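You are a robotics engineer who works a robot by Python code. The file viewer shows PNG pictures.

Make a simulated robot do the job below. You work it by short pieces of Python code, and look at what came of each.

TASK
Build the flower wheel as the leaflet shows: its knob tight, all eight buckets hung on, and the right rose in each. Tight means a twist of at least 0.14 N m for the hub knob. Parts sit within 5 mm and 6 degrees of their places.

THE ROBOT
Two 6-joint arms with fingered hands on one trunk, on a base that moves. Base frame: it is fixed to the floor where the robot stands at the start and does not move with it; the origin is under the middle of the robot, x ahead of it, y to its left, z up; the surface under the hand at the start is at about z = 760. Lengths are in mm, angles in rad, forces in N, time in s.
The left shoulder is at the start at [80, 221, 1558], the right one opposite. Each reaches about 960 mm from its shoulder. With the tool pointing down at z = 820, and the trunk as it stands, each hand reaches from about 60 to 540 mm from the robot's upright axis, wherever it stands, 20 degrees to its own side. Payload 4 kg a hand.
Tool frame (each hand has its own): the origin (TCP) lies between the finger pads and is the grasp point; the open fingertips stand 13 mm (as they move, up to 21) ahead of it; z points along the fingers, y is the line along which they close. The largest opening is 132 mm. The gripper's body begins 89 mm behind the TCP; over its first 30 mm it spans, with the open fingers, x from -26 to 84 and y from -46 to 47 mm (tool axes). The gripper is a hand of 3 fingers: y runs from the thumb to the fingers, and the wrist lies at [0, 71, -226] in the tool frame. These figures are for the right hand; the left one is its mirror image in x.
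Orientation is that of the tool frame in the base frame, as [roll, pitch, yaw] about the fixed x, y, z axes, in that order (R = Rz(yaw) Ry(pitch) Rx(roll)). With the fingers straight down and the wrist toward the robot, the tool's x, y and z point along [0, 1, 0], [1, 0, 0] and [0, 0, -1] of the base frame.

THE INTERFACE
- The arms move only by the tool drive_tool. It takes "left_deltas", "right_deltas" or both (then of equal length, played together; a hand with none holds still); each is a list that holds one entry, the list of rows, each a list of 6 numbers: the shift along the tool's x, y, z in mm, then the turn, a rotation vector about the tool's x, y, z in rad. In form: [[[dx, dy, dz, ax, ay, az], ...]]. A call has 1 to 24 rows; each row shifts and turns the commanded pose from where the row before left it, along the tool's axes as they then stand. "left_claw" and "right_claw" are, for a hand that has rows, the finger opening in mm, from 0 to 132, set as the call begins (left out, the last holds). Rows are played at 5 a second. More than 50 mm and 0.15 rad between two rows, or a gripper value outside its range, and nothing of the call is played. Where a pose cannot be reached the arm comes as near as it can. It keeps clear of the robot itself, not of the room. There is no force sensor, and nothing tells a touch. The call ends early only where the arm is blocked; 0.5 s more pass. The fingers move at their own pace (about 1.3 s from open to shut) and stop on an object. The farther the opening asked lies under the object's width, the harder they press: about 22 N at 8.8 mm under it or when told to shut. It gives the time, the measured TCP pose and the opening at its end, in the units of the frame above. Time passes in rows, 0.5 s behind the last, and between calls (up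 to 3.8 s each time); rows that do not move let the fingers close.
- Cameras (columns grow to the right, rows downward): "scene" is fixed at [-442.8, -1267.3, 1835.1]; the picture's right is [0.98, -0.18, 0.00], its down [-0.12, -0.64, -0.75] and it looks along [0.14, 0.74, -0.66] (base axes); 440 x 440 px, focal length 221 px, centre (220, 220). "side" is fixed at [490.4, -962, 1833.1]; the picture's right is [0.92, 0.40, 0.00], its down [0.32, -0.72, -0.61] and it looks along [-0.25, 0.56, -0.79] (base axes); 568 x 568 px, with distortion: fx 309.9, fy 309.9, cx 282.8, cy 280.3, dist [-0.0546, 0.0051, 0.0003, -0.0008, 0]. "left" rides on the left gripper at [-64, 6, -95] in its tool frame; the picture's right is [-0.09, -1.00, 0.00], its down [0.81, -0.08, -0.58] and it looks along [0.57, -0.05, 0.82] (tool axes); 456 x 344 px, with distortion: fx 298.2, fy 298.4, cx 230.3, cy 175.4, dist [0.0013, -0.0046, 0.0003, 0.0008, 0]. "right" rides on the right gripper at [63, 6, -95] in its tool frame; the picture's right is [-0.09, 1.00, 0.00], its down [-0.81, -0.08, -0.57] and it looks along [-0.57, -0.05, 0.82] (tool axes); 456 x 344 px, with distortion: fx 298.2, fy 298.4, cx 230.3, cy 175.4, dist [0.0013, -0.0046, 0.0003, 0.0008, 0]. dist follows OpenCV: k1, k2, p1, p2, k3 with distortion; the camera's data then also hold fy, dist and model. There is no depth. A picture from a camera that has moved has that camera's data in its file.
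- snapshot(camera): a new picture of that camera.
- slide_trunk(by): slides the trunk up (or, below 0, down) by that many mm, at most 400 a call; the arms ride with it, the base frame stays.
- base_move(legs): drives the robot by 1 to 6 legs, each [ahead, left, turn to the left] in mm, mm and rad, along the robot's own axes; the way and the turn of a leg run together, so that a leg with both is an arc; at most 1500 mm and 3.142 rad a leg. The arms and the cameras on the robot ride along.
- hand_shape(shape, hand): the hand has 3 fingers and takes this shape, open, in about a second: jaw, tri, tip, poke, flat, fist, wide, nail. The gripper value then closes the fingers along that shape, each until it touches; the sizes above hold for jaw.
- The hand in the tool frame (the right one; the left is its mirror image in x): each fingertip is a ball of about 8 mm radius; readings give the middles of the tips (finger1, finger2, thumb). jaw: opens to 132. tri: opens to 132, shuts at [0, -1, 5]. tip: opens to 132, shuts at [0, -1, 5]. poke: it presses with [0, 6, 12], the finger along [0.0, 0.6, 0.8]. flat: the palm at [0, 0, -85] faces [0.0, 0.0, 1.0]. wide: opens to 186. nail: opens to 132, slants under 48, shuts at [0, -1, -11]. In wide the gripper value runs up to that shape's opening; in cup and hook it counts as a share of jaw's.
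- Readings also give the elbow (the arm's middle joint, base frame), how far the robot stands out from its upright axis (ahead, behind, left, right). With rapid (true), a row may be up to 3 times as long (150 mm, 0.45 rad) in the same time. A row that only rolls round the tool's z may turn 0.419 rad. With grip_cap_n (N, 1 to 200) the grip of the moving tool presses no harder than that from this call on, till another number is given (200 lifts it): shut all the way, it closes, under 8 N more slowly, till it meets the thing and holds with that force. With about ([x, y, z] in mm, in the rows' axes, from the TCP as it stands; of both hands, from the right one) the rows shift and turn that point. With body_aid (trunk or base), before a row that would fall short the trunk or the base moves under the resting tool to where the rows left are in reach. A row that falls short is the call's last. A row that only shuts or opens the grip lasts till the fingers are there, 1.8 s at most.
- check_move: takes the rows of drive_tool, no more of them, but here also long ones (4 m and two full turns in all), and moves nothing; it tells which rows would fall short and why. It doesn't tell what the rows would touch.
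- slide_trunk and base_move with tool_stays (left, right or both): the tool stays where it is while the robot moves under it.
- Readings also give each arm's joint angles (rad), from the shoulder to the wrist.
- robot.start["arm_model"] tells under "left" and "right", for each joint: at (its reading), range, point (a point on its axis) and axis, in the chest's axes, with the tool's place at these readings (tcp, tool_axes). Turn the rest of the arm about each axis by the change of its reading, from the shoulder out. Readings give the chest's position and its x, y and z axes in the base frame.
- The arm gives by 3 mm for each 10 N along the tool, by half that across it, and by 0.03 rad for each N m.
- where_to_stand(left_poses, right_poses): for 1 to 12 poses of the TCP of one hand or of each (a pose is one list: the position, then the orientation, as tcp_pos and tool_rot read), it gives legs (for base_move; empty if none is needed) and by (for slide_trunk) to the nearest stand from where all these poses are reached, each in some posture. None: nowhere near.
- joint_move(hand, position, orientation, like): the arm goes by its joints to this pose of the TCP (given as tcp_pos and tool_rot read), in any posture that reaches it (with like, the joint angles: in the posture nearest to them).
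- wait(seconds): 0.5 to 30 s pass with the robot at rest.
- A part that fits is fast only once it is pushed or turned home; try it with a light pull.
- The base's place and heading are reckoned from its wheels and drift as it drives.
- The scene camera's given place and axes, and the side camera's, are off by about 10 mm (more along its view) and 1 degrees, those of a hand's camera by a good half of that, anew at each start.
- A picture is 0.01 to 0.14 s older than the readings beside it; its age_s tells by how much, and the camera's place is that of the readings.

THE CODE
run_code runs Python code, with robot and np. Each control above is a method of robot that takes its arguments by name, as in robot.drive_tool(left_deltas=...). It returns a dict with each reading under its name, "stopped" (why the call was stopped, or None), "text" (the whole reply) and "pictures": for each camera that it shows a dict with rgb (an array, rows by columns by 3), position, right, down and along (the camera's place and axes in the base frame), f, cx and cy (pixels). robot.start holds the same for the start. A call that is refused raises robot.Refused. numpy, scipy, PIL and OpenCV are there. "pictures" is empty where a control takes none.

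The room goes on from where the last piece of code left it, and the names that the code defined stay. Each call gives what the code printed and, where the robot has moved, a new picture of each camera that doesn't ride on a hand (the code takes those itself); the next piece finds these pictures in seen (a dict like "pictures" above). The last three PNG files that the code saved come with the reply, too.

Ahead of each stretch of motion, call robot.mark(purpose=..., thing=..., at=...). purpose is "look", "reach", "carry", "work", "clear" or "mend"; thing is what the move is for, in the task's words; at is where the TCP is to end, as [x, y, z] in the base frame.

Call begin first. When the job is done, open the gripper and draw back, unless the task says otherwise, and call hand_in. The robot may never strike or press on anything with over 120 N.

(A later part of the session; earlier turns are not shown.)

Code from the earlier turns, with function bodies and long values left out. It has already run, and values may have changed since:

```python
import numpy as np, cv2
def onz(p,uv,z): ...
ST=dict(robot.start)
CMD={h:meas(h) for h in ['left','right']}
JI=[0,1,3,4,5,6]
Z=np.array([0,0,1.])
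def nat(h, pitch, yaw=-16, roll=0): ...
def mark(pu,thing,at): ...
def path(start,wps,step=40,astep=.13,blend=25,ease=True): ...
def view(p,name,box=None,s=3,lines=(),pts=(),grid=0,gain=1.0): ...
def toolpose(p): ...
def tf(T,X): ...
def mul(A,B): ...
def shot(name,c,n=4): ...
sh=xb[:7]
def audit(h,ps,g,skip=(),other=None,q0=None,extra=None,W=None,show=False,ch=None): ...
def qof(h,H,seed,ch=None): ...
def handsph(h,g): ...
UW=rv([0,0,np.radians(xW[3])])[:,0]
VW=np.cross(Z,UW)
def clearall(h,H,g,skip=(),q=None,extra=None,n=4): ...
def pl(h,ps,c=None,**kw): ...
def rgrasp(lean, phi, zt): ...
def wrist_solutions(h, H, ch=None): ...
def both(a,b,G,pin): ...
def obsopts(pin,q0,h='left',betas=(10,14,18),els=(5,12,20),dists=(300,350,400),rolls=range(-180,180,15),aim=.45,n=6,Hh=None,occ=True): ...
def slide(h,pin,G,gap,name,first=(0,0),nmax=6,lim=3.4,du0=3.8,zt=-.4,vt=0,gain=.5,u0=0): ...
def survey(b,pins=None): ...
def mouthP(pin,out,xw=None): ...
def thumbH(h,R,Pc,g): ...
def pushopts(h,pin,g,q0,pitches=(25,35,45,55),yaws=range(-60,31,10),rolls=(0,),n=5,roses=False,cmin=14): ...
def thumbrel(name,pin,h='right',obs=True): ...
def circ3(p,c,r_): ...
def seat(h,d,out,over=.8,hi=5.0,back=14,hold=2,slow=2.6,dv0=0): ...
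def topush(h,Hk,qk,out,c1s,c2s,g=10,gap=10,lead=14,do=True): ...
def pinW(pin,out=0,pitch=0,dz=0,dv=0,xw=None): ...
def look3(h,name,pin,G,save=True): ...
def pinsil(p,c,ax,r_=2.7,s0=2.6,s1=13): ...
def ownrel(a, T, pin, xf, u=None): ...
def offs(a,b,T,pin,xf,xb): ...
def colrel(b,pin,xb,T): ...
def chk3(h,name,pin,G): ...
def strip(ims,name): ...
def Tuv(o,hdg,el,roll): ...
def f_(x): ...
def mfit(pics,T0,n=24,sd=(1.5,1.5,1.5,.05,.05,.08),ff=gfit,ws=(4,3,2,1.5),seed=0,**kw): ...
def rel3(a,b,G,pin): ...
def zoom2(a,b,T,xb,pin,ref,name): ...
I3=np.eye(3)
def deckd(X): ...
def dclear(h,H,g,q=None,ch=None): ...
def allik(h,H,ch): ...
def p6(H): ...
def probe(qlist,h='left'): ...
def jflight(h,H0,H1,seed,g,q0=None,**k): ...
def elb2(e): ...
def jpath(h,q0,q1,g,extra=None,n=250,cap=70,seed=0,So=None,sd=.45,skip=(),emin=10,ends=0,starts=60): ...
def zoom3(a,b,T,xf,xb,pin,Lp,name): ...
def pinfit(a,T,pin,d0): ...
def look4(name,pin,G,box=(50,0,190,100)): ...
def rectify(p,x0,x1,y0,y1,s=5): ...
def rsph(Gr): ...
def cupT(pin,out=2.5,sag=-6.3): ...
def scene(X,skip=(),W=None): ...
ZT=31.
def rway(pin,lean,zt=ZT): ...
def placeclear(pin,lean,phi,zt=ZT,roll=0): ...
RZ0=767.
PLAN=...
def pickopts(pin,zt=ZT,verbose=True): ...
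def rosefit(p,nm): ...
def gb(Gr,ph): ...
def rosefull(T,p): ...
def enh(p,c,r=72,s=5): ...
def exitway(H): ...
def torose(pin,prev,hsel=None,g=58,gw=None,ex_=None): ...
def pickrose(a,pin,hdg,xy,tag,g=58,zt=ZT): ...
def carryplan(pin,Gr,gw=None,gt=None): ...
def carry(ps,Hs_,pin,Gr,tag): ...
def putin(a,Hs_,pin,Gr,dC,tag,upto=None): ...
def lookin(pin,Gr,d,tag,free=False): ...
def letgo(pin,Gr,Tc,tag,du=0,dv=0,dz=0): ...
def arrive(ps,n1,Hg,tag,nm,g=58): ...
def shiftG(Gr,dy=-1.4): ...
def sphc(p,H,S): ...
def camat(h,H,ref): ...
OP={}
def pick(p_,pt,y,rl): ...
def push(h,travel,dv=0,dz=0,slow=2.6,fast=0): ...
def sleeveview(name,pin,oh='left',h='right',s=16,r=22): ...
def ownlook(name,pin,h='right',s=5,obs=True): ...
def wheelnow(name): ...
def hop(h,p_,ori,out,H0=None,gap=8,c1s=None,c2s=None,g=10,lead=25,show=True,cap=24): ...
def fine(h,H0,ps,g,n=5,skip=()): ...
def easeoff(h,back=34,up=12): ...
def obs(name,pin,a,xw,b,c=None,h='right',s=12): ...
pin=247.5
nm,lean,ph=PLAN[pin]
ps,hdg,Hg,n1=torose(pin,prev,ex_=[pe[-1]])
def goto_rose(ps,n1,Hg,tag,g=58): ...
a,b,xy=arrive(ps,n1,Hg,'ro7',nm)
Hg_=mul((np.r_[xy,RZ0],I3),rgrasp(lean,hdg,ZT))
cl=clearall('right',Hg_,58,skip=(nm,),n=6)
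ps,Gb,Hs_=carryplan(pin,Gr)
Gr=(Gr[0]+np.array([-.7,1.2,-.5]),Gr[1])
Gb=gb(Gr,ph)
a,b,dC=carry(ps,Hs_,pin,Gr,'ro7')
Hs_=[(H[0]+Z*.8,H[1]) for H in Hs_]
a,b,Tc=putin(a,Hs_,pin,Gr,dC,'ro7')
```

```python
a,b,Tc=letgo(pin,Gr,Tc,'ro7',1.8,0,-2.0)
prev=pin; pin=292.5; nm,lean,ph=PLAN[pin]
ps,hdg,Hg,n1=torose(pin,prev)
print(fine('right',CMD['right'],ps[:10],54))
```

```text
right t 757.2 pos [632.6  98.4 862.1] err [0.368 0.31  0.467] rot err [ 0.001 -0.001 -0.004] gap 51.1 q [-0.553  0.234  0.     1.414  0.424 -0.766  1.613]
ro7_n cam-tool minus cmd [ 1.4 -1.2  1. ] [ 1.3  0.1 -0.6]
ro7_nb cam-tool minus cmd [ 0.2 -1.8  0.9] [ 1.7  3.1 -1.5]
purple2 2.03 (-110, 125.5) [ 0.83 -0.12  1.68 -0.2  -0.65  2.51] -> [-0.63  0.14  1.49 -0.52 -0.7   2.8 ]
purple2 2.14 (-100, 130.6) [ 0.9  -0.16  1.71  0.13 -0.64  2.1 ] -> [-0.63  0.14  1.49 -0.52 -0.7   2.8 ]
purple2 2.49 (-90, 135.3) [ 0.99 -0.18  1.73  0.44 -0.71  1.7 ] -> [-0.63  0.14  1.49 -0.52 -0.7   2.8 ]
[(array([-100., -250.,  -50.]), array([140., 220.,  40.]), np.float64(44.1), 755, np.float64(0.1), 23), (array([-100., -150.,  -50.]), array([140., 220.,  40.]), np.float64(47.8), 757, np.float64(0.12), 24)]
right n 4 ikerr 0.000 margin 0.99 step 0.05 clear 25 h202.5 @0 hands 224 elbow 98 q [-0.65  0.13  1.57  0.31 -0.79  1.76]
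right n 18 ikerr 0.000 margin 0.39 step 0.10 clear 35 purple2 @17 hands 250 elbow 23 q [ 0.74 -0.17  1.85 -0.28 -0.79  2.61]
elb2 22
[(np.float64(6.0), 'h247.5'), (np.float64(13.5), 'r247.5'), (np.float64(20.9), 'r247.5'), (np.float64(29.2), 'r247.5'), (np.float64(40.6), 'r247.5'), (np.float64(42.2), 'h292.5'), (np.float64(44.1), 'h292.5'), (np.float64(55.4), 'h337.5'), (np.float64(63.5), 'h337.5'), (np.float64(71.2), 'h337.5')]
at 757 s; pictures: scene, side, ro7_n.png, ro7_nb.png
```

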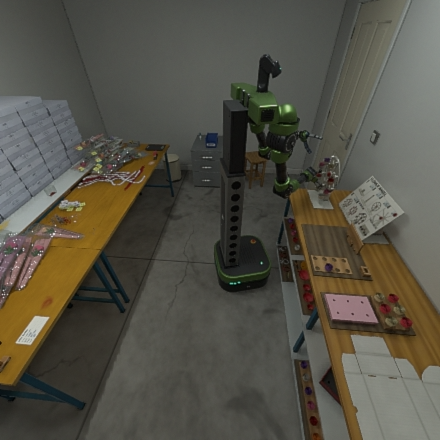

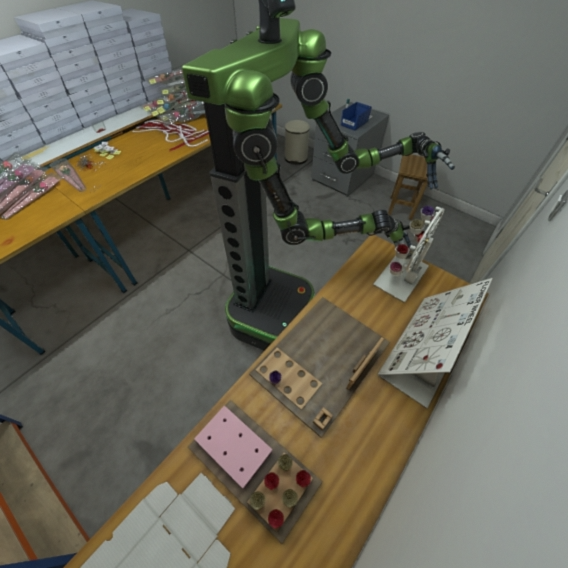

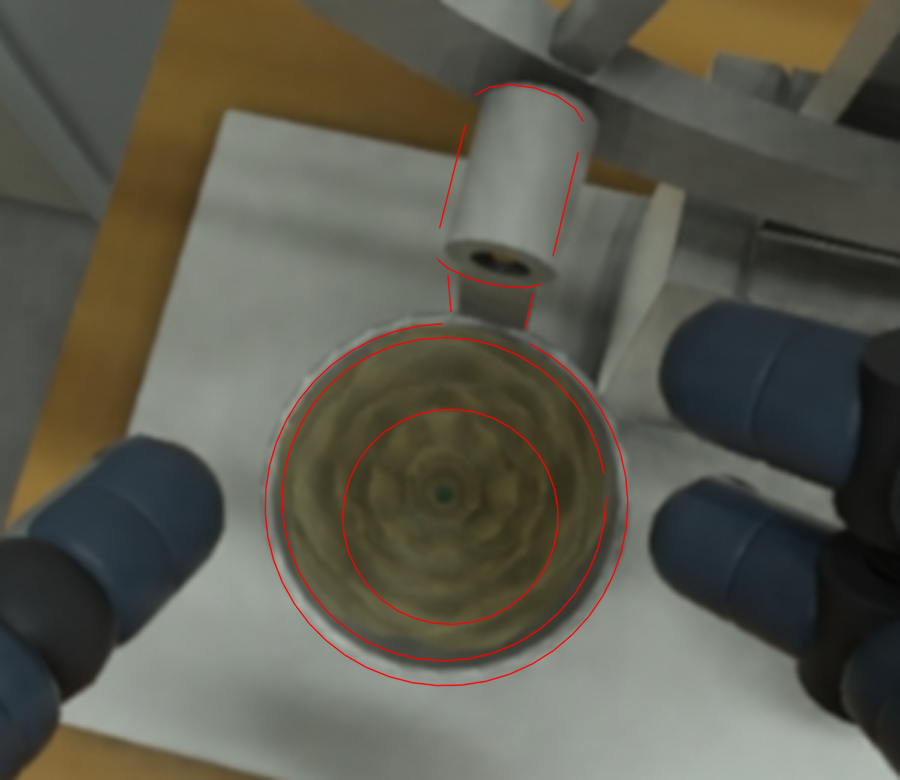

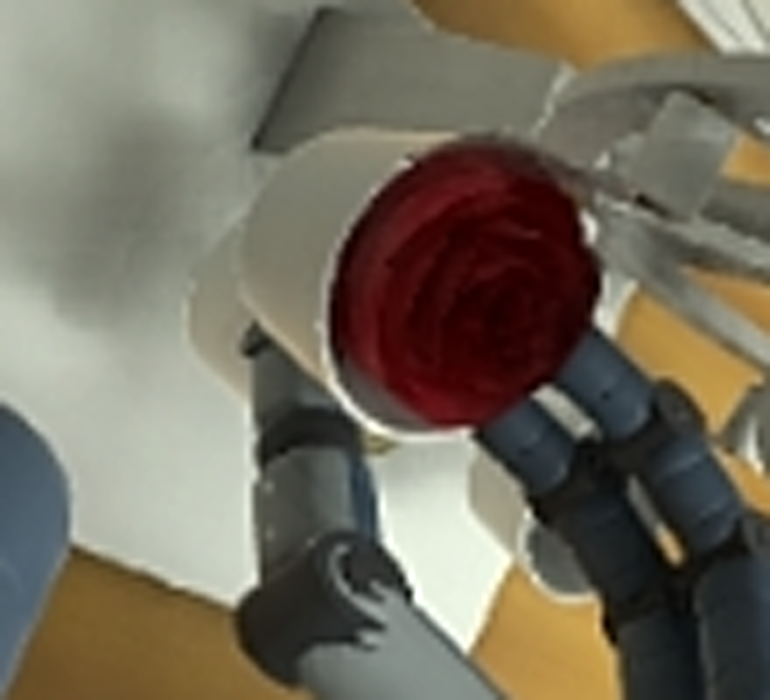

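```python
a,b,xy=arrive(ps,n1,Hg,'ro8',nm)
```

```text
right t 762.7 pos [ 328.8 -587.7  844.4] err [-5.313 -0.26  -0.487] rot err [ 0.002  0.001 -0.002] gap 57.8 q [ 0.749 -0.185  0.     1.868 -0.262 -0.791  2.592]
ro8_a cam-tool minus cmd [-3.9 -0.3 -1. ] [ 2.1 -0.5 -0.9]
ro8_b cam-tool minus cmd [-0.5 -3.8  1.1] [ 1.5  2.5 -1.3]
wheel [-1.72 -0.48  0.5  -0.11  0.26 -0.64]
112.5 out -0.6 sag -4.4 swing 0.6 yaw 0.3 dz 0.2 sd [0.23 0.37 0.58 1.2  0.23] 110
67.5 out 0.8 sag -6.3 swing 1.3 yaw -0.2 dz 1.0 sd [0.33 0.5  0.83 1.43 0.26] 79
337.5 out 0.9 sag -4.6 swing 0.1 yaw 0.6 dz 1.0 sd [0.38 0.62 0.88 1.22 0.43] 88
292.5 out 3.5 sag -7.4 swing -0.9 yaw 1.2 dz 1.0 sd [0.41 0.64 0.65 1.06 0.44] 102
22.5 out -0.1 sag -5.4 swing -1.5 yaw 0.0 dz 0.6 sd [0.67 0.71 0.8  1.41 0.51] 59
247.5 out 1.6 sag -6.0 swing 1.2 yaw -0.2 dz 0.3 sd [0.41 0.66 0.87 1.07 0.54] 48
202.5 out 2.4 sag -7.4 swing -3.0 yaw 1.1 dz 0.4 sd [0.22 0.44 0.53 0.7  0.34] 110
157.5 out 0.3 sag -5.1 swing 2.5 yaw -0.7 dz -0.1 sd [0.23 0.4  0.59 0.92 0.26] 103
purple2 shift [0.8 1.8] dr -0.0 [0.11 0.1  0.08] 40
at 763 s; pictures: scene, side, ro8_a.png, ro8_b.png
```

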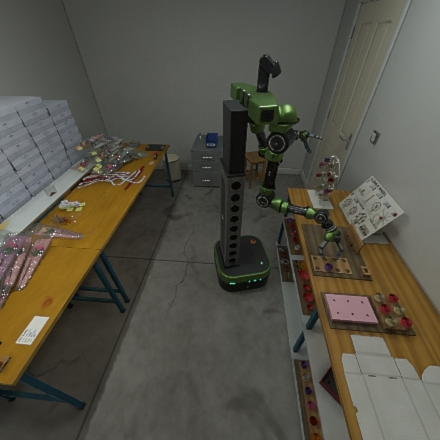

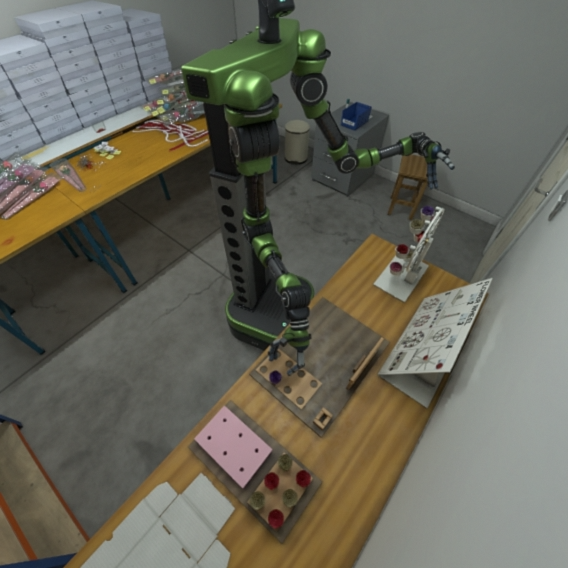

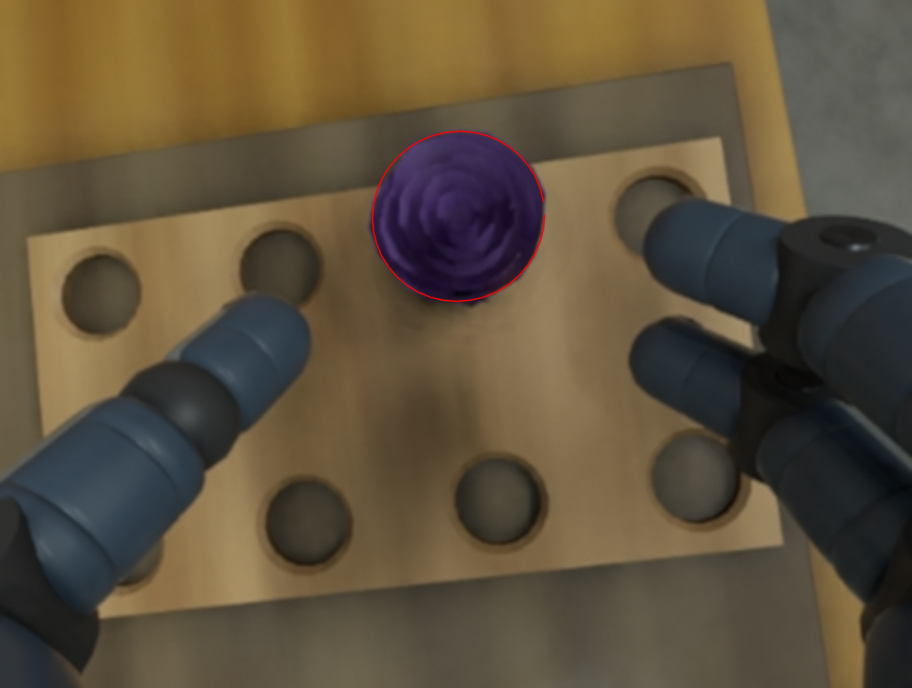

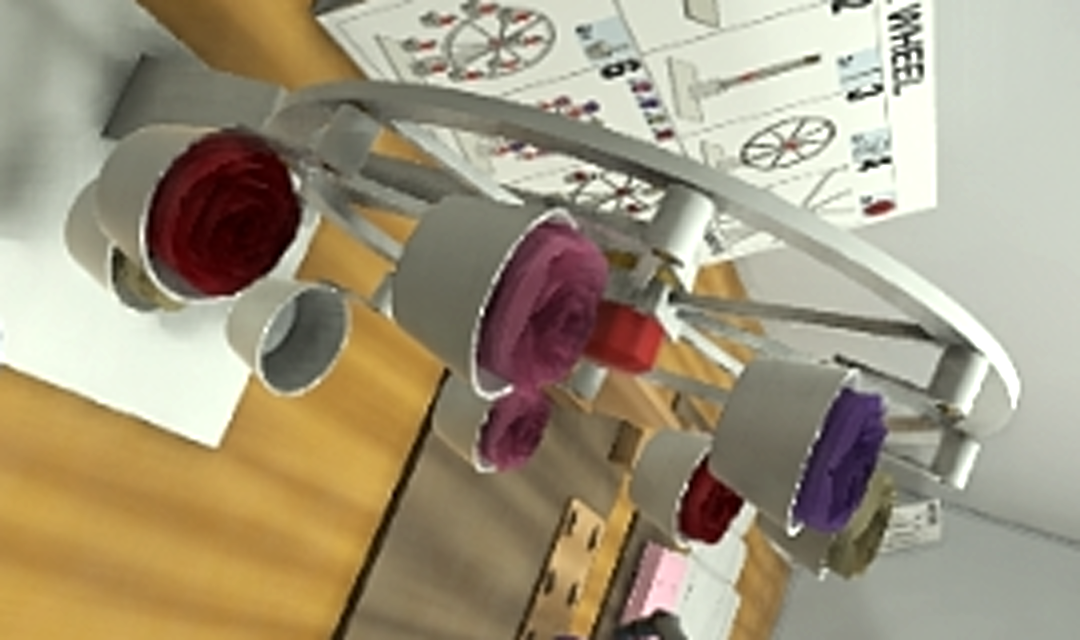

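```python
Gr,a3=pickrose(a,pin,hdg,xy,'ro8')
ps,Gb,Hs_=carryplan(pin,Gr)
for H in Hs_: print(clearall('right',H,38,skip=('h292.5',),extra=rsph(Gr),n=3))
```

```text
clear 14.1
ro8_c cam-tool minus cmd [-1.4 -0.9 -2. ] [ 2.5  0.5 -1.1]
purple2 shift [-0.2  1.5] dr -0.7 [0.08 0.09 0.06] 38
left to go [-3.5  0.2  1. ]
right t 765.8 pos [ 324.6 -617.6  801.6] err [-0.512 -0.589 -1.512] rot err [ 0.003  0.001 -0.003] gap 38.2 q [ 0.824 -0.134  0.     1.695 -0.209 -0.654  2.524]
ro8_d cam-tool minus cmd [-1.2 -0.3 -1.3] [ 2.5 -0.4 -2. ]
purple2 shift [-0.1  1.4] dr -0.2 [0.13 0.08 0.06] 26
rose in tool [-18.5   2.3  29.8] plan [-19.1   1.   28.9]
[(array([140., 220.,  40.]), array([-40., -60.,   0.]), np.float64(41.8), 688, np.float64(0.08), 36), (array([140., 220.,  40.]), array([ -40., -150.,    0.]), np.float64(47.2), 688, np.float64(0.08), 36)]
right n 17 ikerr 0.000 margin 0.08 step 0.12 clear 42 h292.5 @16 hands 283 elbow 34 q [-0.78  0.03  1.68 -0.62 -0.86  2.92]
elb2 36
[('h337.5', 65.7, [12.0, 27.0, 4.0]), ('r337.5', 67.2, [12.0, 27.0, 4.0]), ('h247.5', 74.5, [0.0, -27.0, 4.0])]
[('h337.5', 42.0, [12.0, 27.0, 4.0]), ('r337.5', 43.5, [12.0, 27.0, 4.0]), ('wheel', 52.7, [8.0, -3.0, 18.0])]
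[('h337.5', 26.9, [12.0, 27.0, 4.0]), ('r337.5', 28.8, [12.0, 35.0, -10.0]), ('wheel', 29.5, [8.0, -3.0, 18.0])]
[('wheel', 15.2, [8.0, -3.0, 18.0]), ('h337.5', 19.2, [12.0, 39.0, -17.0]), ('r337.5', 20.5, [12.0, 39.0, -17.0])]
[('wheel', 8.3, [14.0, -3.0, 11.0]), ('h337.5', 17.4, [12.0, 39.0, -17.0]), ('r337.5', 19.3, [12.0, 39.0, -17.0])]
[('wheel', 8.3, [14.0, -3.0, 11.0]), ('h337.5', 17.9, [12.0, 39.0, -17.0]), ('r337.5', 21.4, [12.0, 39.0, -17.0])]
at 766 s; pictures: scene, side, ro8_d.png
```

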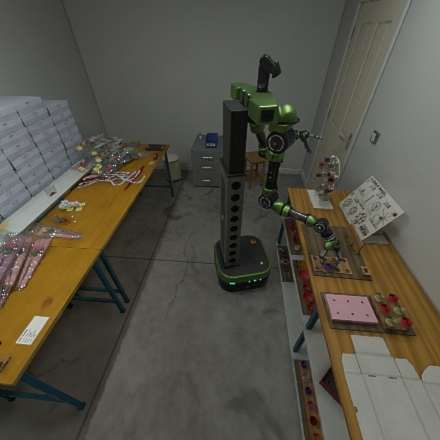

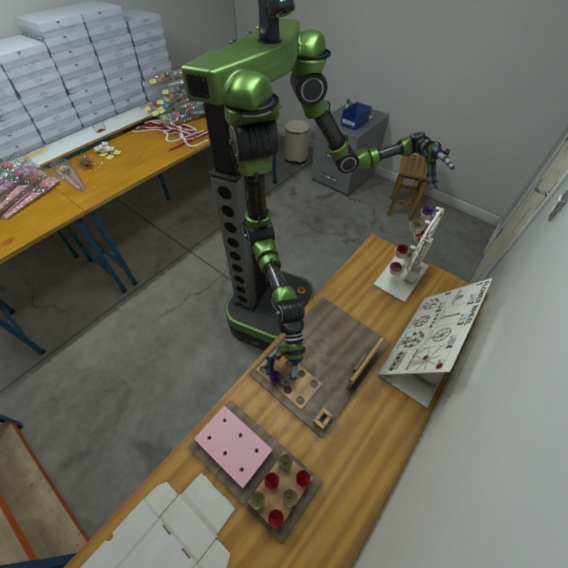

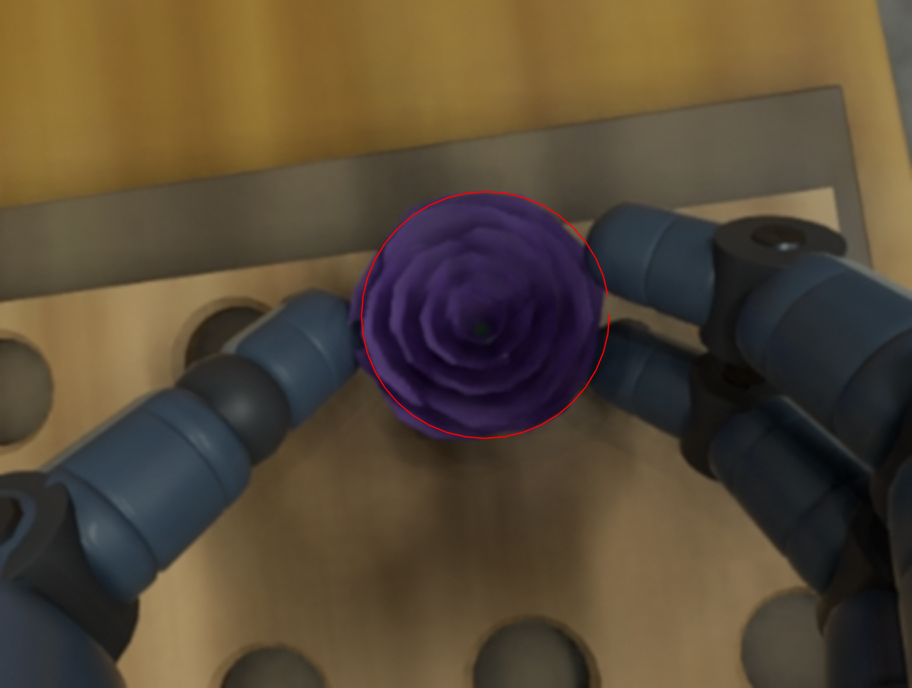

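```python
print([(f_,round(placeclear(pin,lean,f_)[0][0],1)) for f_ in (-22,-19,-16)])
PLAN[pin]=(nm,lean,-19); ph=-19
Gr=shiftG(Gr,-1.2); ps,Gb,Hs_=carryplan(pin,Gr)
a,b,dC=carry(ps,Hs_,pin,Gr,'ro8')
```

```text
[(-22, np.float64(13.7)), (-19, np.float64(11.9)), (-16, np.float64(10.0))]
[(array([140., 220.,  40.]), array([-40., -60.,   0.]), np.float64(43.6), 687, np.float64(0.16), 34), (array([140., 220.,  40.]), array([ -40., -150.,    0.]), np.float64(48.0), 687, np.float64(0.15), 34)]
right n 17 ikerr 0.000 margin 0.16 step 0.11 clear 42 h292.5 @16 hands 288 elbow 32 q [-0.77  0.01  1.71 -0.56 -0.83  2.84]
elb2 34
right t 771.1 pos [532.7  20.9 877.2] err [ 1.98  -2.076 -0.978] rot err [ 0.002 -0.    -0.006] gap 37.3 q [-0.771  0.007  0.     1.709 -0.576 -0.831  2.859]
ro8_f cam-tool minus cmd [ 1.2 -2.5 -1.8] [ 1.4  2.  -6.7]
ro8_g cam-tool minus cmd [ 0.2 -4.5  0.5] [ 2.2  1.1 -0.9]
fit [-0.859 -1.322 -1.079 -0.111 -0.06  -0.001] 
 sd [0.279 0.101 0.443 0.005 0.006 0.029] [('ro8_f', 76, 0.31)]
cup rim by right cam [-1.1 -0.3 -1.2]
at 771 s; pictures: scene, side, ro8_f.png, ro8_g.png
```

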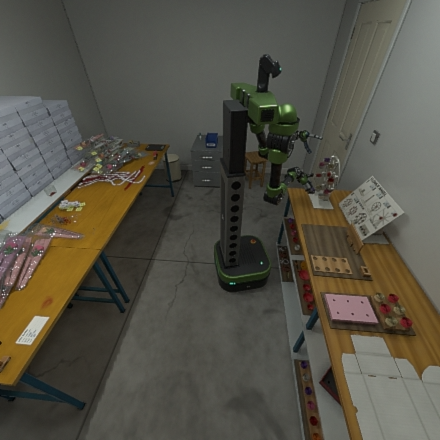

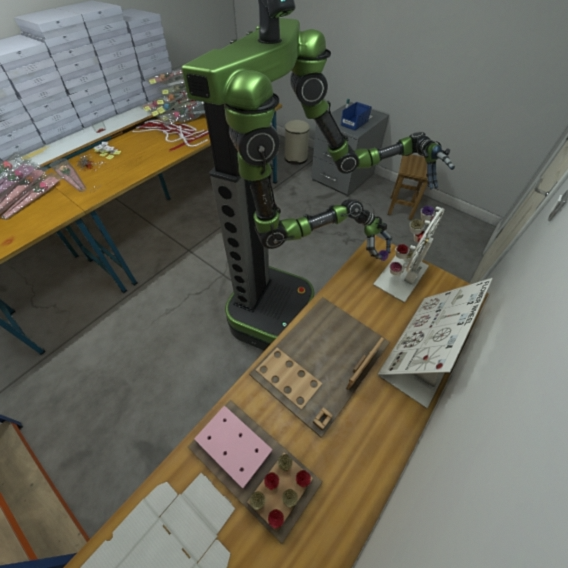

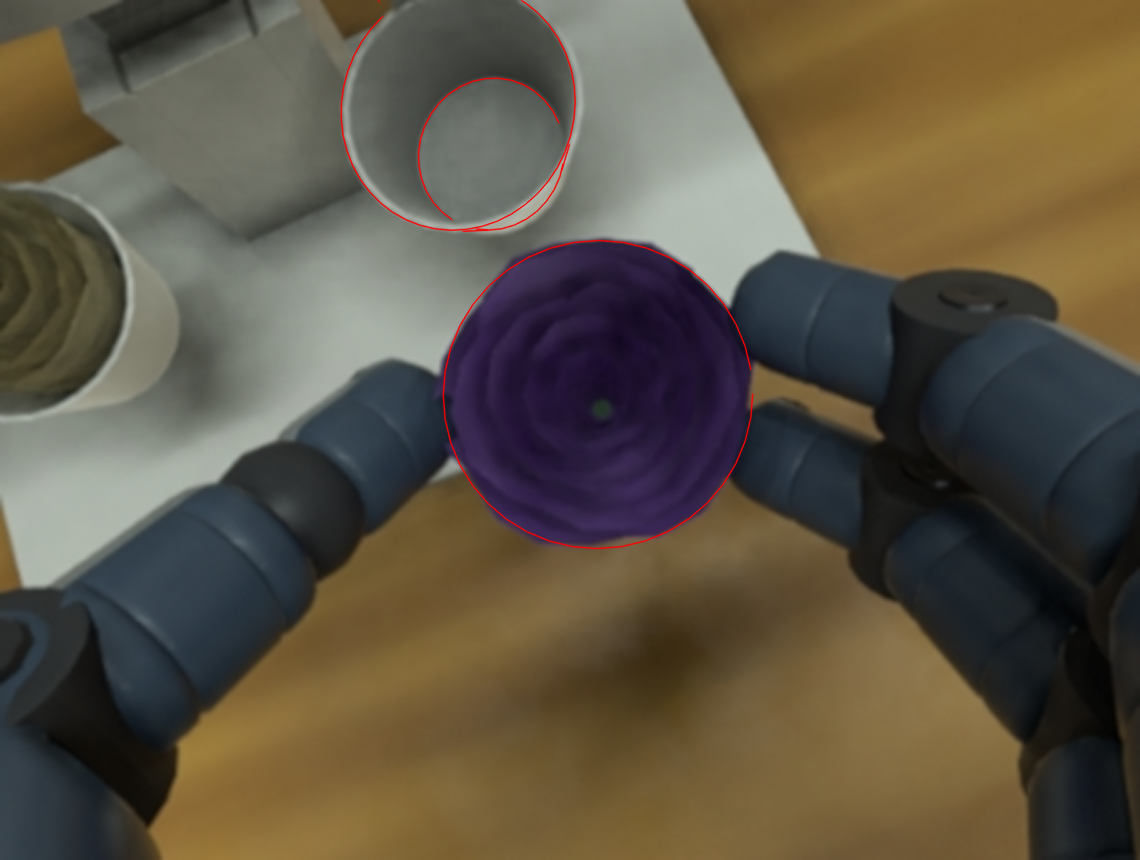

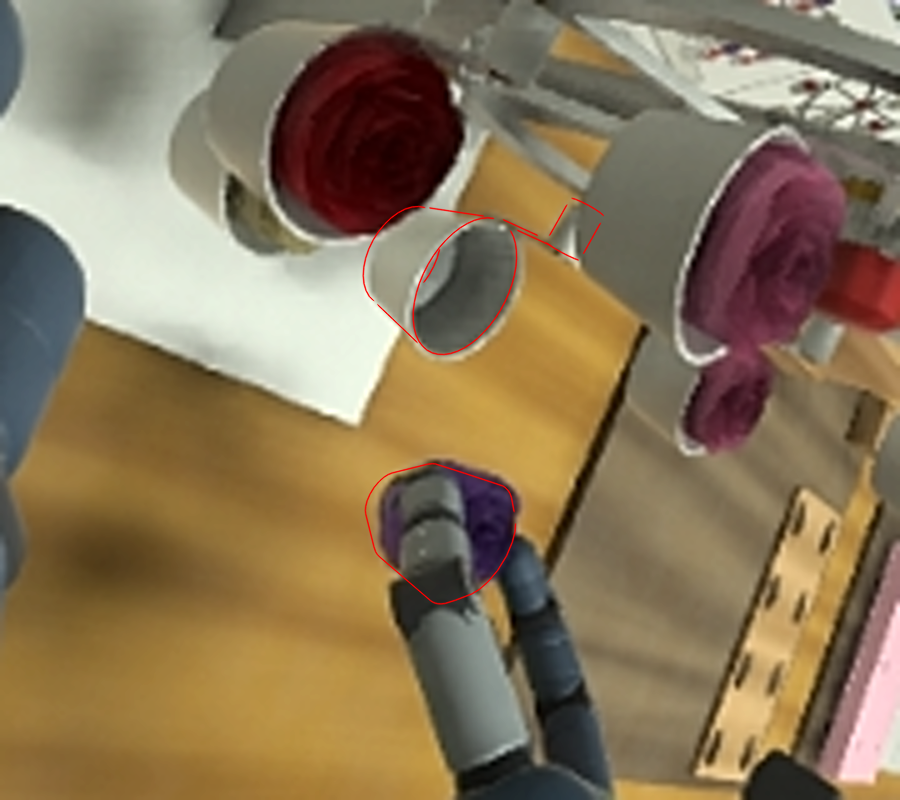

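```python
Hs_[-2]=(Hs_[-2][0]+UW*1.5,Hs_[-2][1]); Hs_[-1]=(Hs_[-1][0]+UW*3.0-Z*2.0,Hs_[-1][1])
a,b,Tc=putin(a,Hs_,pin,Gr,dC-VW*.6,'ro8')
```

```text
right n 8 ikerr 0.000 margin 0.20 step 0.06 clear 6 wheel @6 hands 277 elbow 85 q [-0.61  0.13  1.5  -0.44 -0.67  2.69]
right t 773.1 pos [604.3   2.8 861.5] err [-0.41  -0.826  1.75 ] rot err [ 0.002  0.003 -0.002] gap 37.3 q [-0.618  0.122  0.     1.529 -0.443 -0.698  2.702]
ro8_l cam-tool minus cmd [ 0.3 -2.1  2.8] [ 0.3  4.6 -4.5]
ro8_lb cam-tool minus cmd [ 0.2 -4.4  0.4] [ 2.1  1.3 -0.8]
rose in cup frame [ 0.7  0.1 17.6]
at 773 s; pictures: scene, side, ro8_l.png, ro8_lb.png
```

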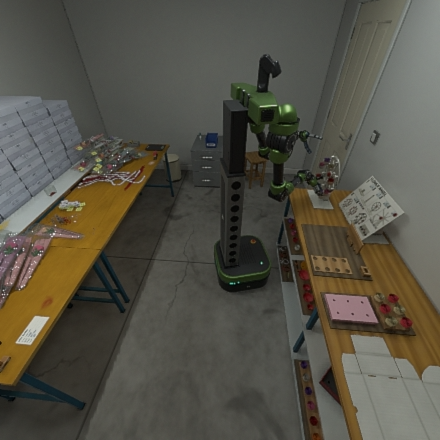

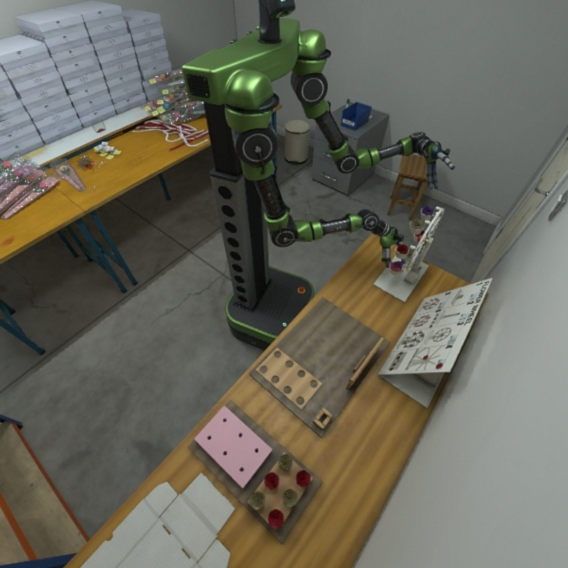

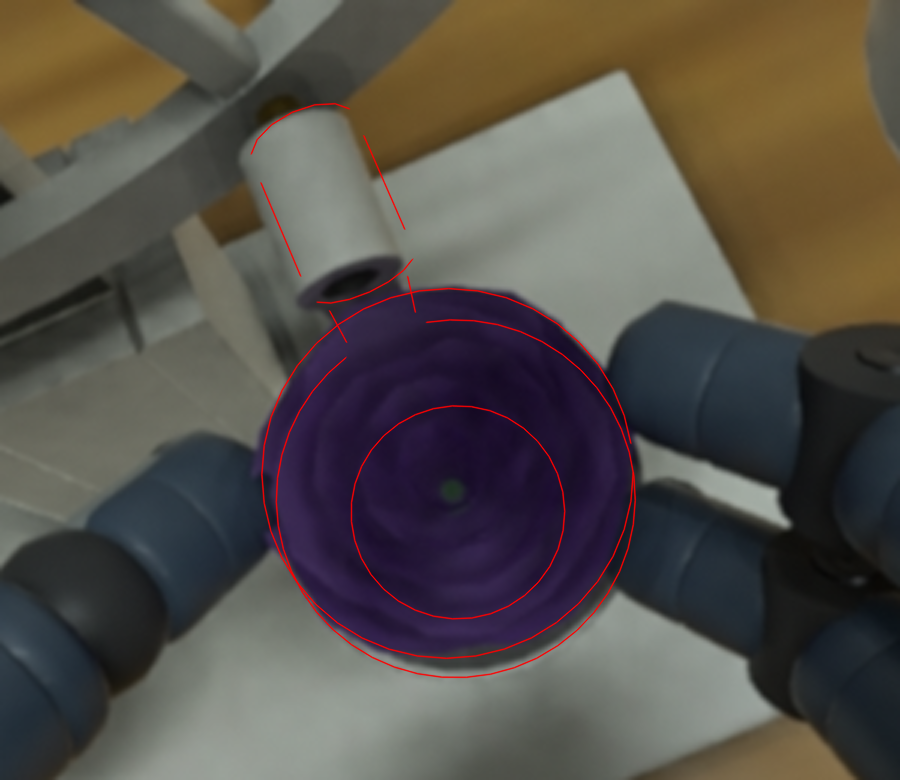

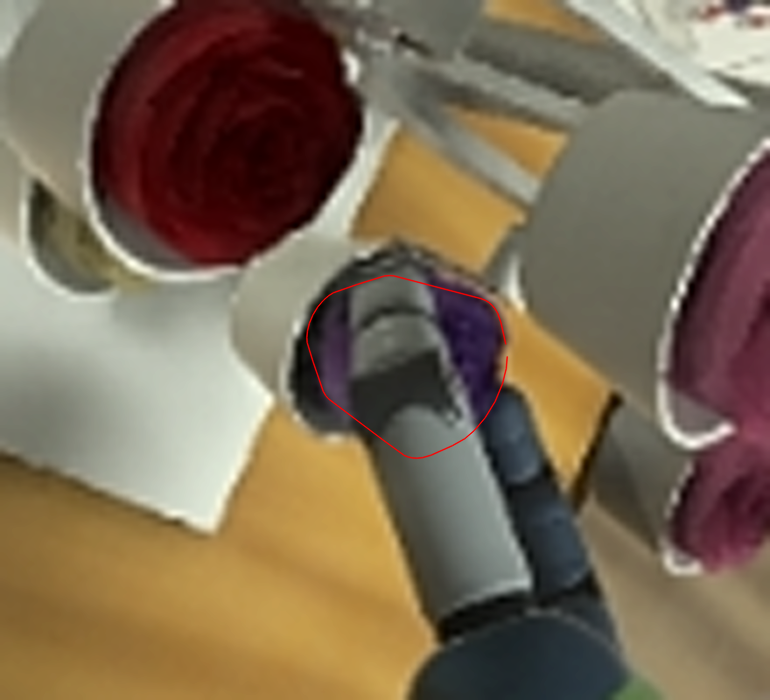

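```python
a,b,Tc=letgo(pin,Gr,Tc,'ro8',-.6,0,-2.5)
q0=np.array(ST['right_joint angles'])
for p_ in (292.5,247.5,202.5):
    OP[p_]=pushopts('right',p_,10,q0,pitches=(15,20,25,30,35,45),yaws=range(-60,31,10),rolls=(-45,-30,-15,0,15),n=6,cmin=6)
```

```text
right t 774.7 pos [605.5   2.3 859.8] err [ 1.368 -1.487  2.55 ] rot err [ 0.002  0.003 -0.002] gap 51.6 q [-0.62   0.122  0.     1.522 -0.447 -0.691  2.705]
ro8_n cam-tool minus cmd [ 0.8 -2.1  2.5] [ 1.5  5.  -2.9]
ro8_nb cam-tool minus cmd [ 0.3 -4.4  0.4] [ 2.1  1.3 -0.9]
292.5 0.12 (30, -50, -30, 11, 'h337.5') [619. -14. 883.] [-0.67  0.28  1.33 -0.62 -1.    2.44]
292.5 0.12 (35, -50, -15, 9, 'h337.5') [618. -14. 880.] [-0.67  0.26  1.36 -0.7  -0.92  2.73]
292.5 0.16 (25, -50, -30, 12, 'r292.5') [619. -14. 883.] [-0.7   0.29  1.28 -0.74 -0.98  2.5 ]
292.5 0.16 (25, -40, -15, 7, 'h337.5') [618. -15. 880.] [-0.68  0.17  1.38 -0.82 -0.74  2.65]
292.5 0.16 (20, -40, -30, 10, 'r292.5') [620. -15. 883.] [-0.69  0.19  1.36 -0.73 -0.83  2.35]
292.5 0.17 (25, -40, -30, 9, 'h337.5') [620. -15. 883.] [-0.66  0.19  1.41 -0.59 -0.87  2.27]
247.5 0.14 (35, -20, 0, 8, 'r247.5') [648.  77. 878.] [-0.67  0.25  1.32 -0.42 -0.5   2.46]
247.5 0.19 (30, -20, 0, 8, 'r247.5') [647.  78. 878.] [-0.69  0.24  1.28 -0.62 -0.43  2.61]
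247.5 0.24 (25, -20, -15, 11, 'r247.5') [649.  78. 880.] [-0.69  0.25  1.28 -0.47 -0.51  2.22]
247.5 0.3 (20, -20, -15, 10, 'r247.5') [648.  78. 880.] [-0.71  0.24  1.23 -0.68 -0.45  2.37]
247.5 0.31 (30, -20, -15, 10, 'wheel') [649.  77. 881.] [-0.67  0.26  1.32 -0.31 -0.59  2.12]
247.5 0.41 (35, -20, -15, 10, 'wheel') [650.  77. 881.] [-0.65  0.27  1.34 -0.18 -0.67  2.05]
202.5 0.33 (30, -20, 0, 8, 'h157.5') [665. 145. 948.] [-0.77  0.4   1.26 -0.6  -0.59  2.58]
202.5 0.38 (25, -20, 0, 9, 'r202.5') [665. 145. 948.] [-0.78  0.39  1.23 -0.77 -0.53  2.69]
202.5 0.45 (25, -10, 0, 7, 'wheel') [667. 144. 948.] [-0.72  0.32  1.33 -0.34 -0.43  2.22]
202.5 0.49 (25, -20, -15, 7, 'h157.5') [667. 145. 951.] [-0.77  0.41  1.26 -0.48 -0.67  2.23]
202.5 0.49 (20, -20, -15, 8, 'h157.5') [666. 145. 951.] [-0.78  0.4   1.22 -0.64 -0.6   2.32]
202.5 0.51 (30, -20, -15, 8, 'h157.5') [667. 145. 951.] [-0.75  0.42  1.28 -0.36 -0.74  2.17]
at 775 s; pictures: scene, side, ro8_n.png, ro8_nb.png
```

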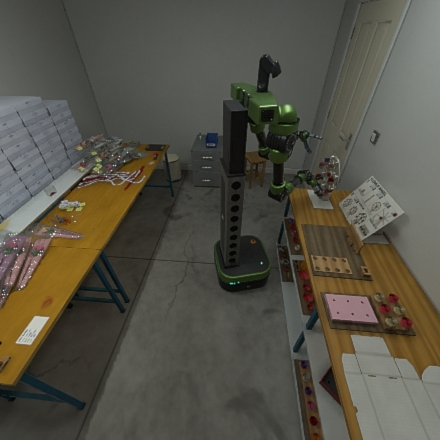

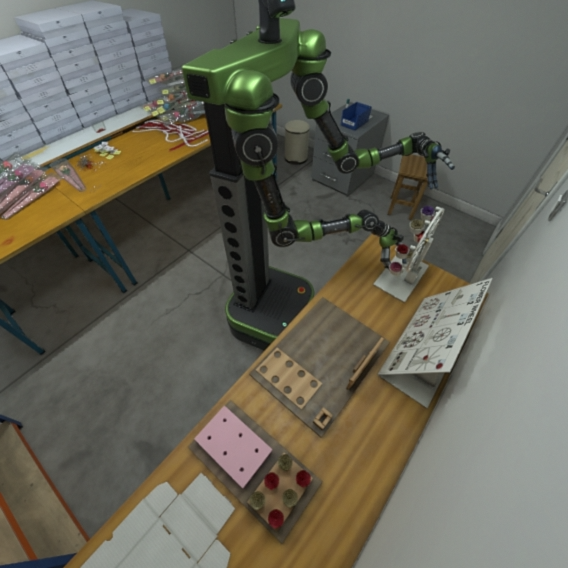

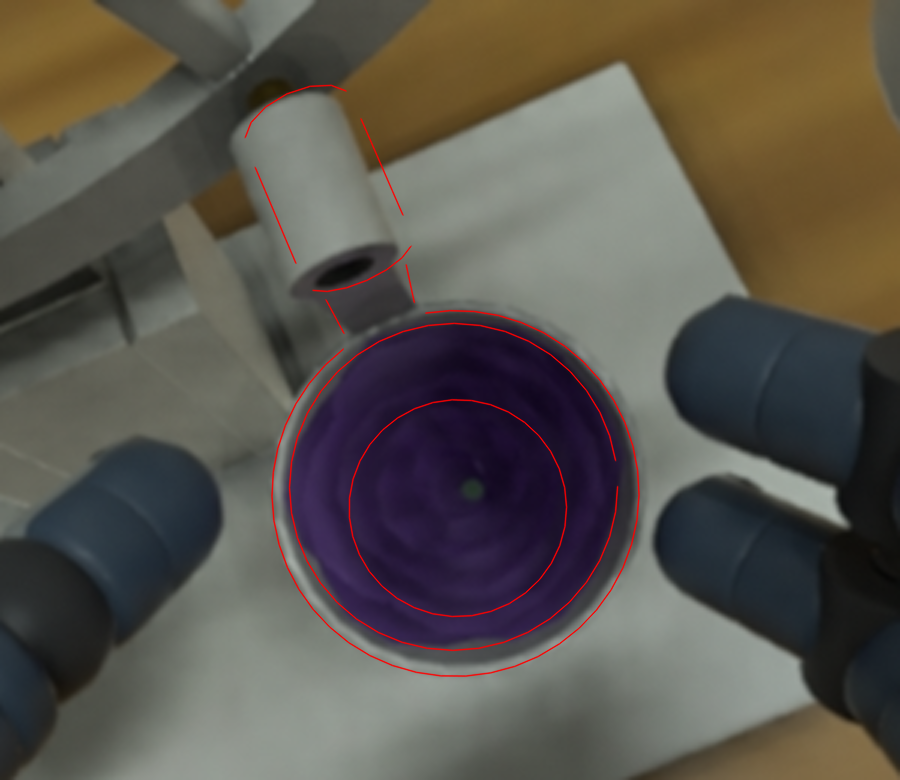

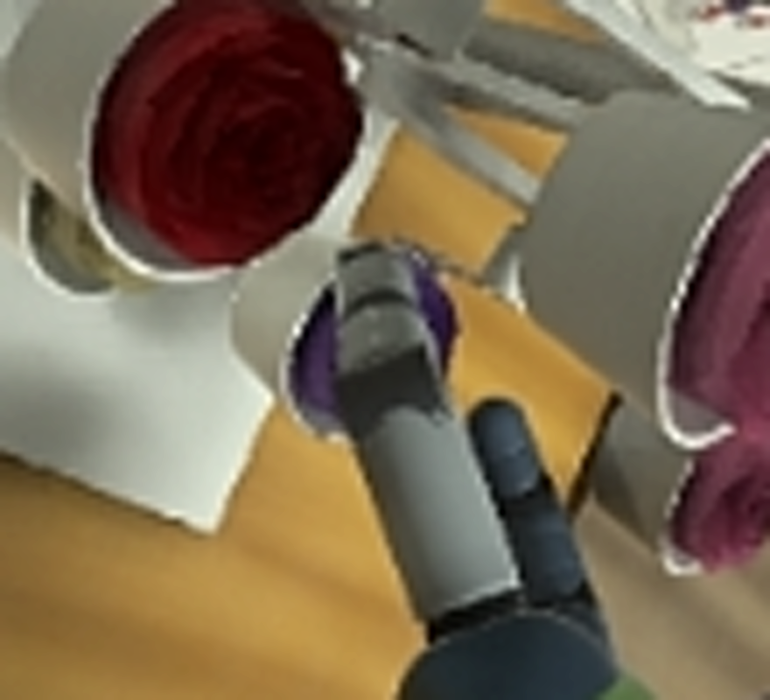

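```python
NAIL=np.array([4.5,-1.7,11.2])
def nailpt(h,H,tip=None):
    tip=np.array([0,-13.6,4.]) if tip is None else np.array(tip); return tf(H,tip+NAIL*[1 if h=='right' else -1,1,1])
def pushH(h,pin,ori,u,dv=0,dz=5.3):
    R=nat(h,*ori); P=mouthP(pin,0)+UW*u+VW*dv+Z*dz; return P-nailpt(h,(np.zeros(3),R)),R
def tipclear(h,H,pin,g=10):
    S=handsph(h,g); tip=(np.abs(S[:,0])<1)&(S[:,1]<-g/2)&(S[:,2]>-5); d={k:v-S[:,3] for k,v in scene(tf(H,S[:,:3])).items()}
    for k in ('h%g'%pin,'wheel'): d[k]=np.where(tip,99,d[k])
    return [(k,round(float(d[k].min()),1)) for k in sorted(d,key=lambda k:d[k].min())[:3]]
for ori in [(25,-20,0),(25,-30,-15),(25,-30,0),(25,-40,-15),(25,-40,-30),(20,-40,-30),(30,-50,-30)]:
    H=pushH('right',292.5,ori,1.5); qs=[q for q in wrist_solutions('right',H) if q[5]<0]
    print(ori,tipclear('right',H,292.5),tipclear('right',(H[0]-UW*12,H[1]),292.5),[q[JI].round(2) for q in qs])
```

```text
(25, -20, 0) [('h337.5', -4.0), ('r337.5', -2.8), ('r292.5', 8.8)] [('h337.5', 2.0), ('r337.5', 3.3), ('r292.5', 8.3)] [array([-0.57,  0.  ,  1.53, -0.51, -0.33,  2.4 ])]
(25, -30, -15) [('h337.5', 2.0), ('r337.5', 5.3), ('h292.5', 10.3)] [('h337.5', 6.8), ('r292.5', 8.9), ('r337.5', 9.0)] [array([-0.63,  0.08,  1.5 , -0.59, -0.61,  2.36])]
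(25, -30, 0) [('h337.5', 5.1), ('r292.5', 5.8), ('r337.5', 6.4)] [('r292.5', 7.0), ('h337.5', 9.9), ('r337.5', 11.2)] [array([-0.65,  0.07,  1.45, -0.95, -0.5 ,  2.9 ])]
(25, -40, -15) [('h337.5', 10.0), ('h292.5', 10.4), ('r292.5', 11.3)] [('r292.5', 9.0), ('h337.5', 13.9), ('r337.5', 16.5)] [array([-0.69,  0.17,  1.39, -0.82, -0.75,  2.66])]
(25, -40, -30) [('h292.5', 10.1), ('h337.5', 11.5), ('r292.5', 12.1)] [('r292.5', 9.8), ('h337.5', 14.0), ('r337.5', 17.8)] [array([-0.67,  0.19,  1.42, -0.6 , -0.88,  2.27])]
(20, -40, -30) [('h292.5', 9.6), ('r292.5', 10.5), ('h337.5', 13.1)] [('r292.5', 8.9), ('h337.5', 16.1), ('h292.5', 19.9)] [array([-0.7 ,  0.19,  1.37, -0.74, -0.84,  2.35])]
(30, -50, -30) [('h292.5', 10.7), ('r292.5', 13.2), ('h337.5', 15.1)] [('r292.5', 10.9), ('h337.5', 17.5), ('h292.5', 19.6)] [array([-0.68,  0.28,  1.34, -0.62, -1.01,  2.44])]
at 775 s; pictures: none, as the robot has not moved
```

```python
ex_=exitway(CMD['right']); p1=path(CMD['right'],ex_,step=18,blend=8,ease=False)
Hp=pushH('right',292.5,(25,-40,-30),-11.5,dv=1.0,dz=4.8); Hp2=(Hp[0]-UW*26+Z*4+VW*4,Hp[1])
p2=path(ex_[-1],[Hp2],step=14,astep=.11,ease=False)+path(Hp2,[Hp],step=10,ease=False)+[Hp]
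q1=qof('right',ex_[-1],ST['right_joint angles'])
print(fine('right',CMD['right'],p1,52)); print(fine('right',p1[-1],p2[:4],45)); print(fine('right',p1[-1],p2,10)); Q=audit('right',p2,10,q0=q1)
```

```text
[(np.float64(6.0), 'h292.5'), (np.float64(15.1), 'r292.5'), (np.float64(22.8), 'r292.5'), (np.float64(32.8), 'r292.5')]
[(np.float64(36.8), 'r292.5'), (np.float64(32.4), 'r292.5'), (np.float64(28.0), 'r292.5'), (np.float64(23.9), 'r292.5')]
[(np.float64(35.0), 'r292.5'), (np.float64(30.8), 'r292.5'), (np.float64(27.2), 'r292.5'), (np.float64(24.1), 'r292.5'), (np.float64(21.8), 'r292.5'), (np.float64(20.3), 'r292.5'), (np.float64(15.2), 'r292.5'), (np.float64(11.5), 'r292.5'), (np.float64(9.3), 'h292.5'), (np.float64(9.3), 'h292.5')]
right n 10 ikerr 0.000 margin 0.26 step 0.09 clear 9 h292.5 @8 hands 267 elbow 85 q [-0.7   0.17  1.44 -0.61 -0.9   2.3 ]
at 775 s; pictures: none, as the robot has not moved
```

```python
mark('clear','rose',ex_[-1][0]); pl('right',p1,52,quiet=True)
mark('reach','bucket',Hp[0]); pl('right',p2,10,grip_cap_n=7)
a,Ta_,d=ownlook('s292a',292.5)
def nailrel(a,pin,Ta_=None,h='right'):
    P=nailpt(h,toolpose(a),ST[h+'_fingertips'][2]); print('nail - nominal seated mouth',((P-mouthP(pin,0))@np.c_[UW,VW,Z]).round(1),'' if Ta_ is None else ('nail - mouth (own)',((P-tf(Ta_,(sh[4],0,sh[3])))@np.c_[UW,VW,Z]).round(1))); return P
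P=nailrel(a,292.5,Ta_)
b0=shot('s292w0','left',n=8); xw0,L_=survey(b0); c=obs('s292w0',292.5,a,xw0,b0)
view(a,'s292f.png',s=3,pts=[P,mouthP(292.5,3.5)+Z*5.3],lines=[np.array([P,P+UW*15])])
```

```text
right t 778.5 pos [605.5  -9.1 885.4] err [ 1.285 -0.928  1.265] rot err [-0.002  0.001 -0.007] gap 10.1 q [-0.703  0.169  0.     1.449 -0.621 -0.915  2.302]
s292a cam-tool minus cmd [ 1.8 -1.4  0.6] [-1.7  2.8 -4.6]
thumb - mouth (own cam) [-16.5   0.9   8.1] edges 37 sleeve (array([-4.29,  0.77,  1.51]), array([-4.1, -9.4, -0.1])) | thumb - nominal seated mouth [-21.4   1.7   7.5]
nail - nominal seated mouth [-9.5  0.3  5.5] ('nail - mouth (own)', array([-4.5, -0.5,  6.1]))
s292w0 cam-tool minus cmd [ 0.4 -4.5  0.3] [ 2.2  1.3 -0.8]
wheel [-0.81 -1.2  -0.09 -0.08  0.08 -0.7 ]
112.5 out -0.5 sag -4.2 swing 0.8 yaw 0.3 dz 0.2 sd [0.24 0.36 0.57 1.21 0.22] 108
67.5 out 0.8 sag -6.6 swing 1.0 yaw -0.0 dz 0.7 sd [0.28 0.45 0.73 1.4  0.24] 87
337.5 out 0.7 sag -7.8 swing -1.5 yaw -0.4 dz 0.6 sd [0.37 0.74 1.   1.29 0.41] 81
292.5 out 3.7 sag -9.1 swing 1.6 yaw 0.8 dz 0.8 sd [0.4  0.64 0.66 1.07 0.42] 95
22.5 out -0.4 sag -5.8 swing -1.6 yaw -0.2 dz 0.4 sd [0.64 0.72 0.8  1.41 0.5 ] 61
247.5 out 1.4 sag -6.8 swing 1.2 yaw 0.1 dz 0.3 sd [0.41 0.65 0.86 1.07 0.54] 45
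202.5 out 2.4 sag -7.0 swing -2.4 yaw 1.2 dz 0.7 sd [0.22 0.43 0.55 0.75 0.43] 112
157.5 out 0.0 sag -4.8 swing 3.1 yaw -0.3 dz 0.3 sd [0.21 0.37 0.58 0.89 0.24] 101
at 778 s; pictures: scene, side, s292a.png, s292w0.png, s292f.png
```

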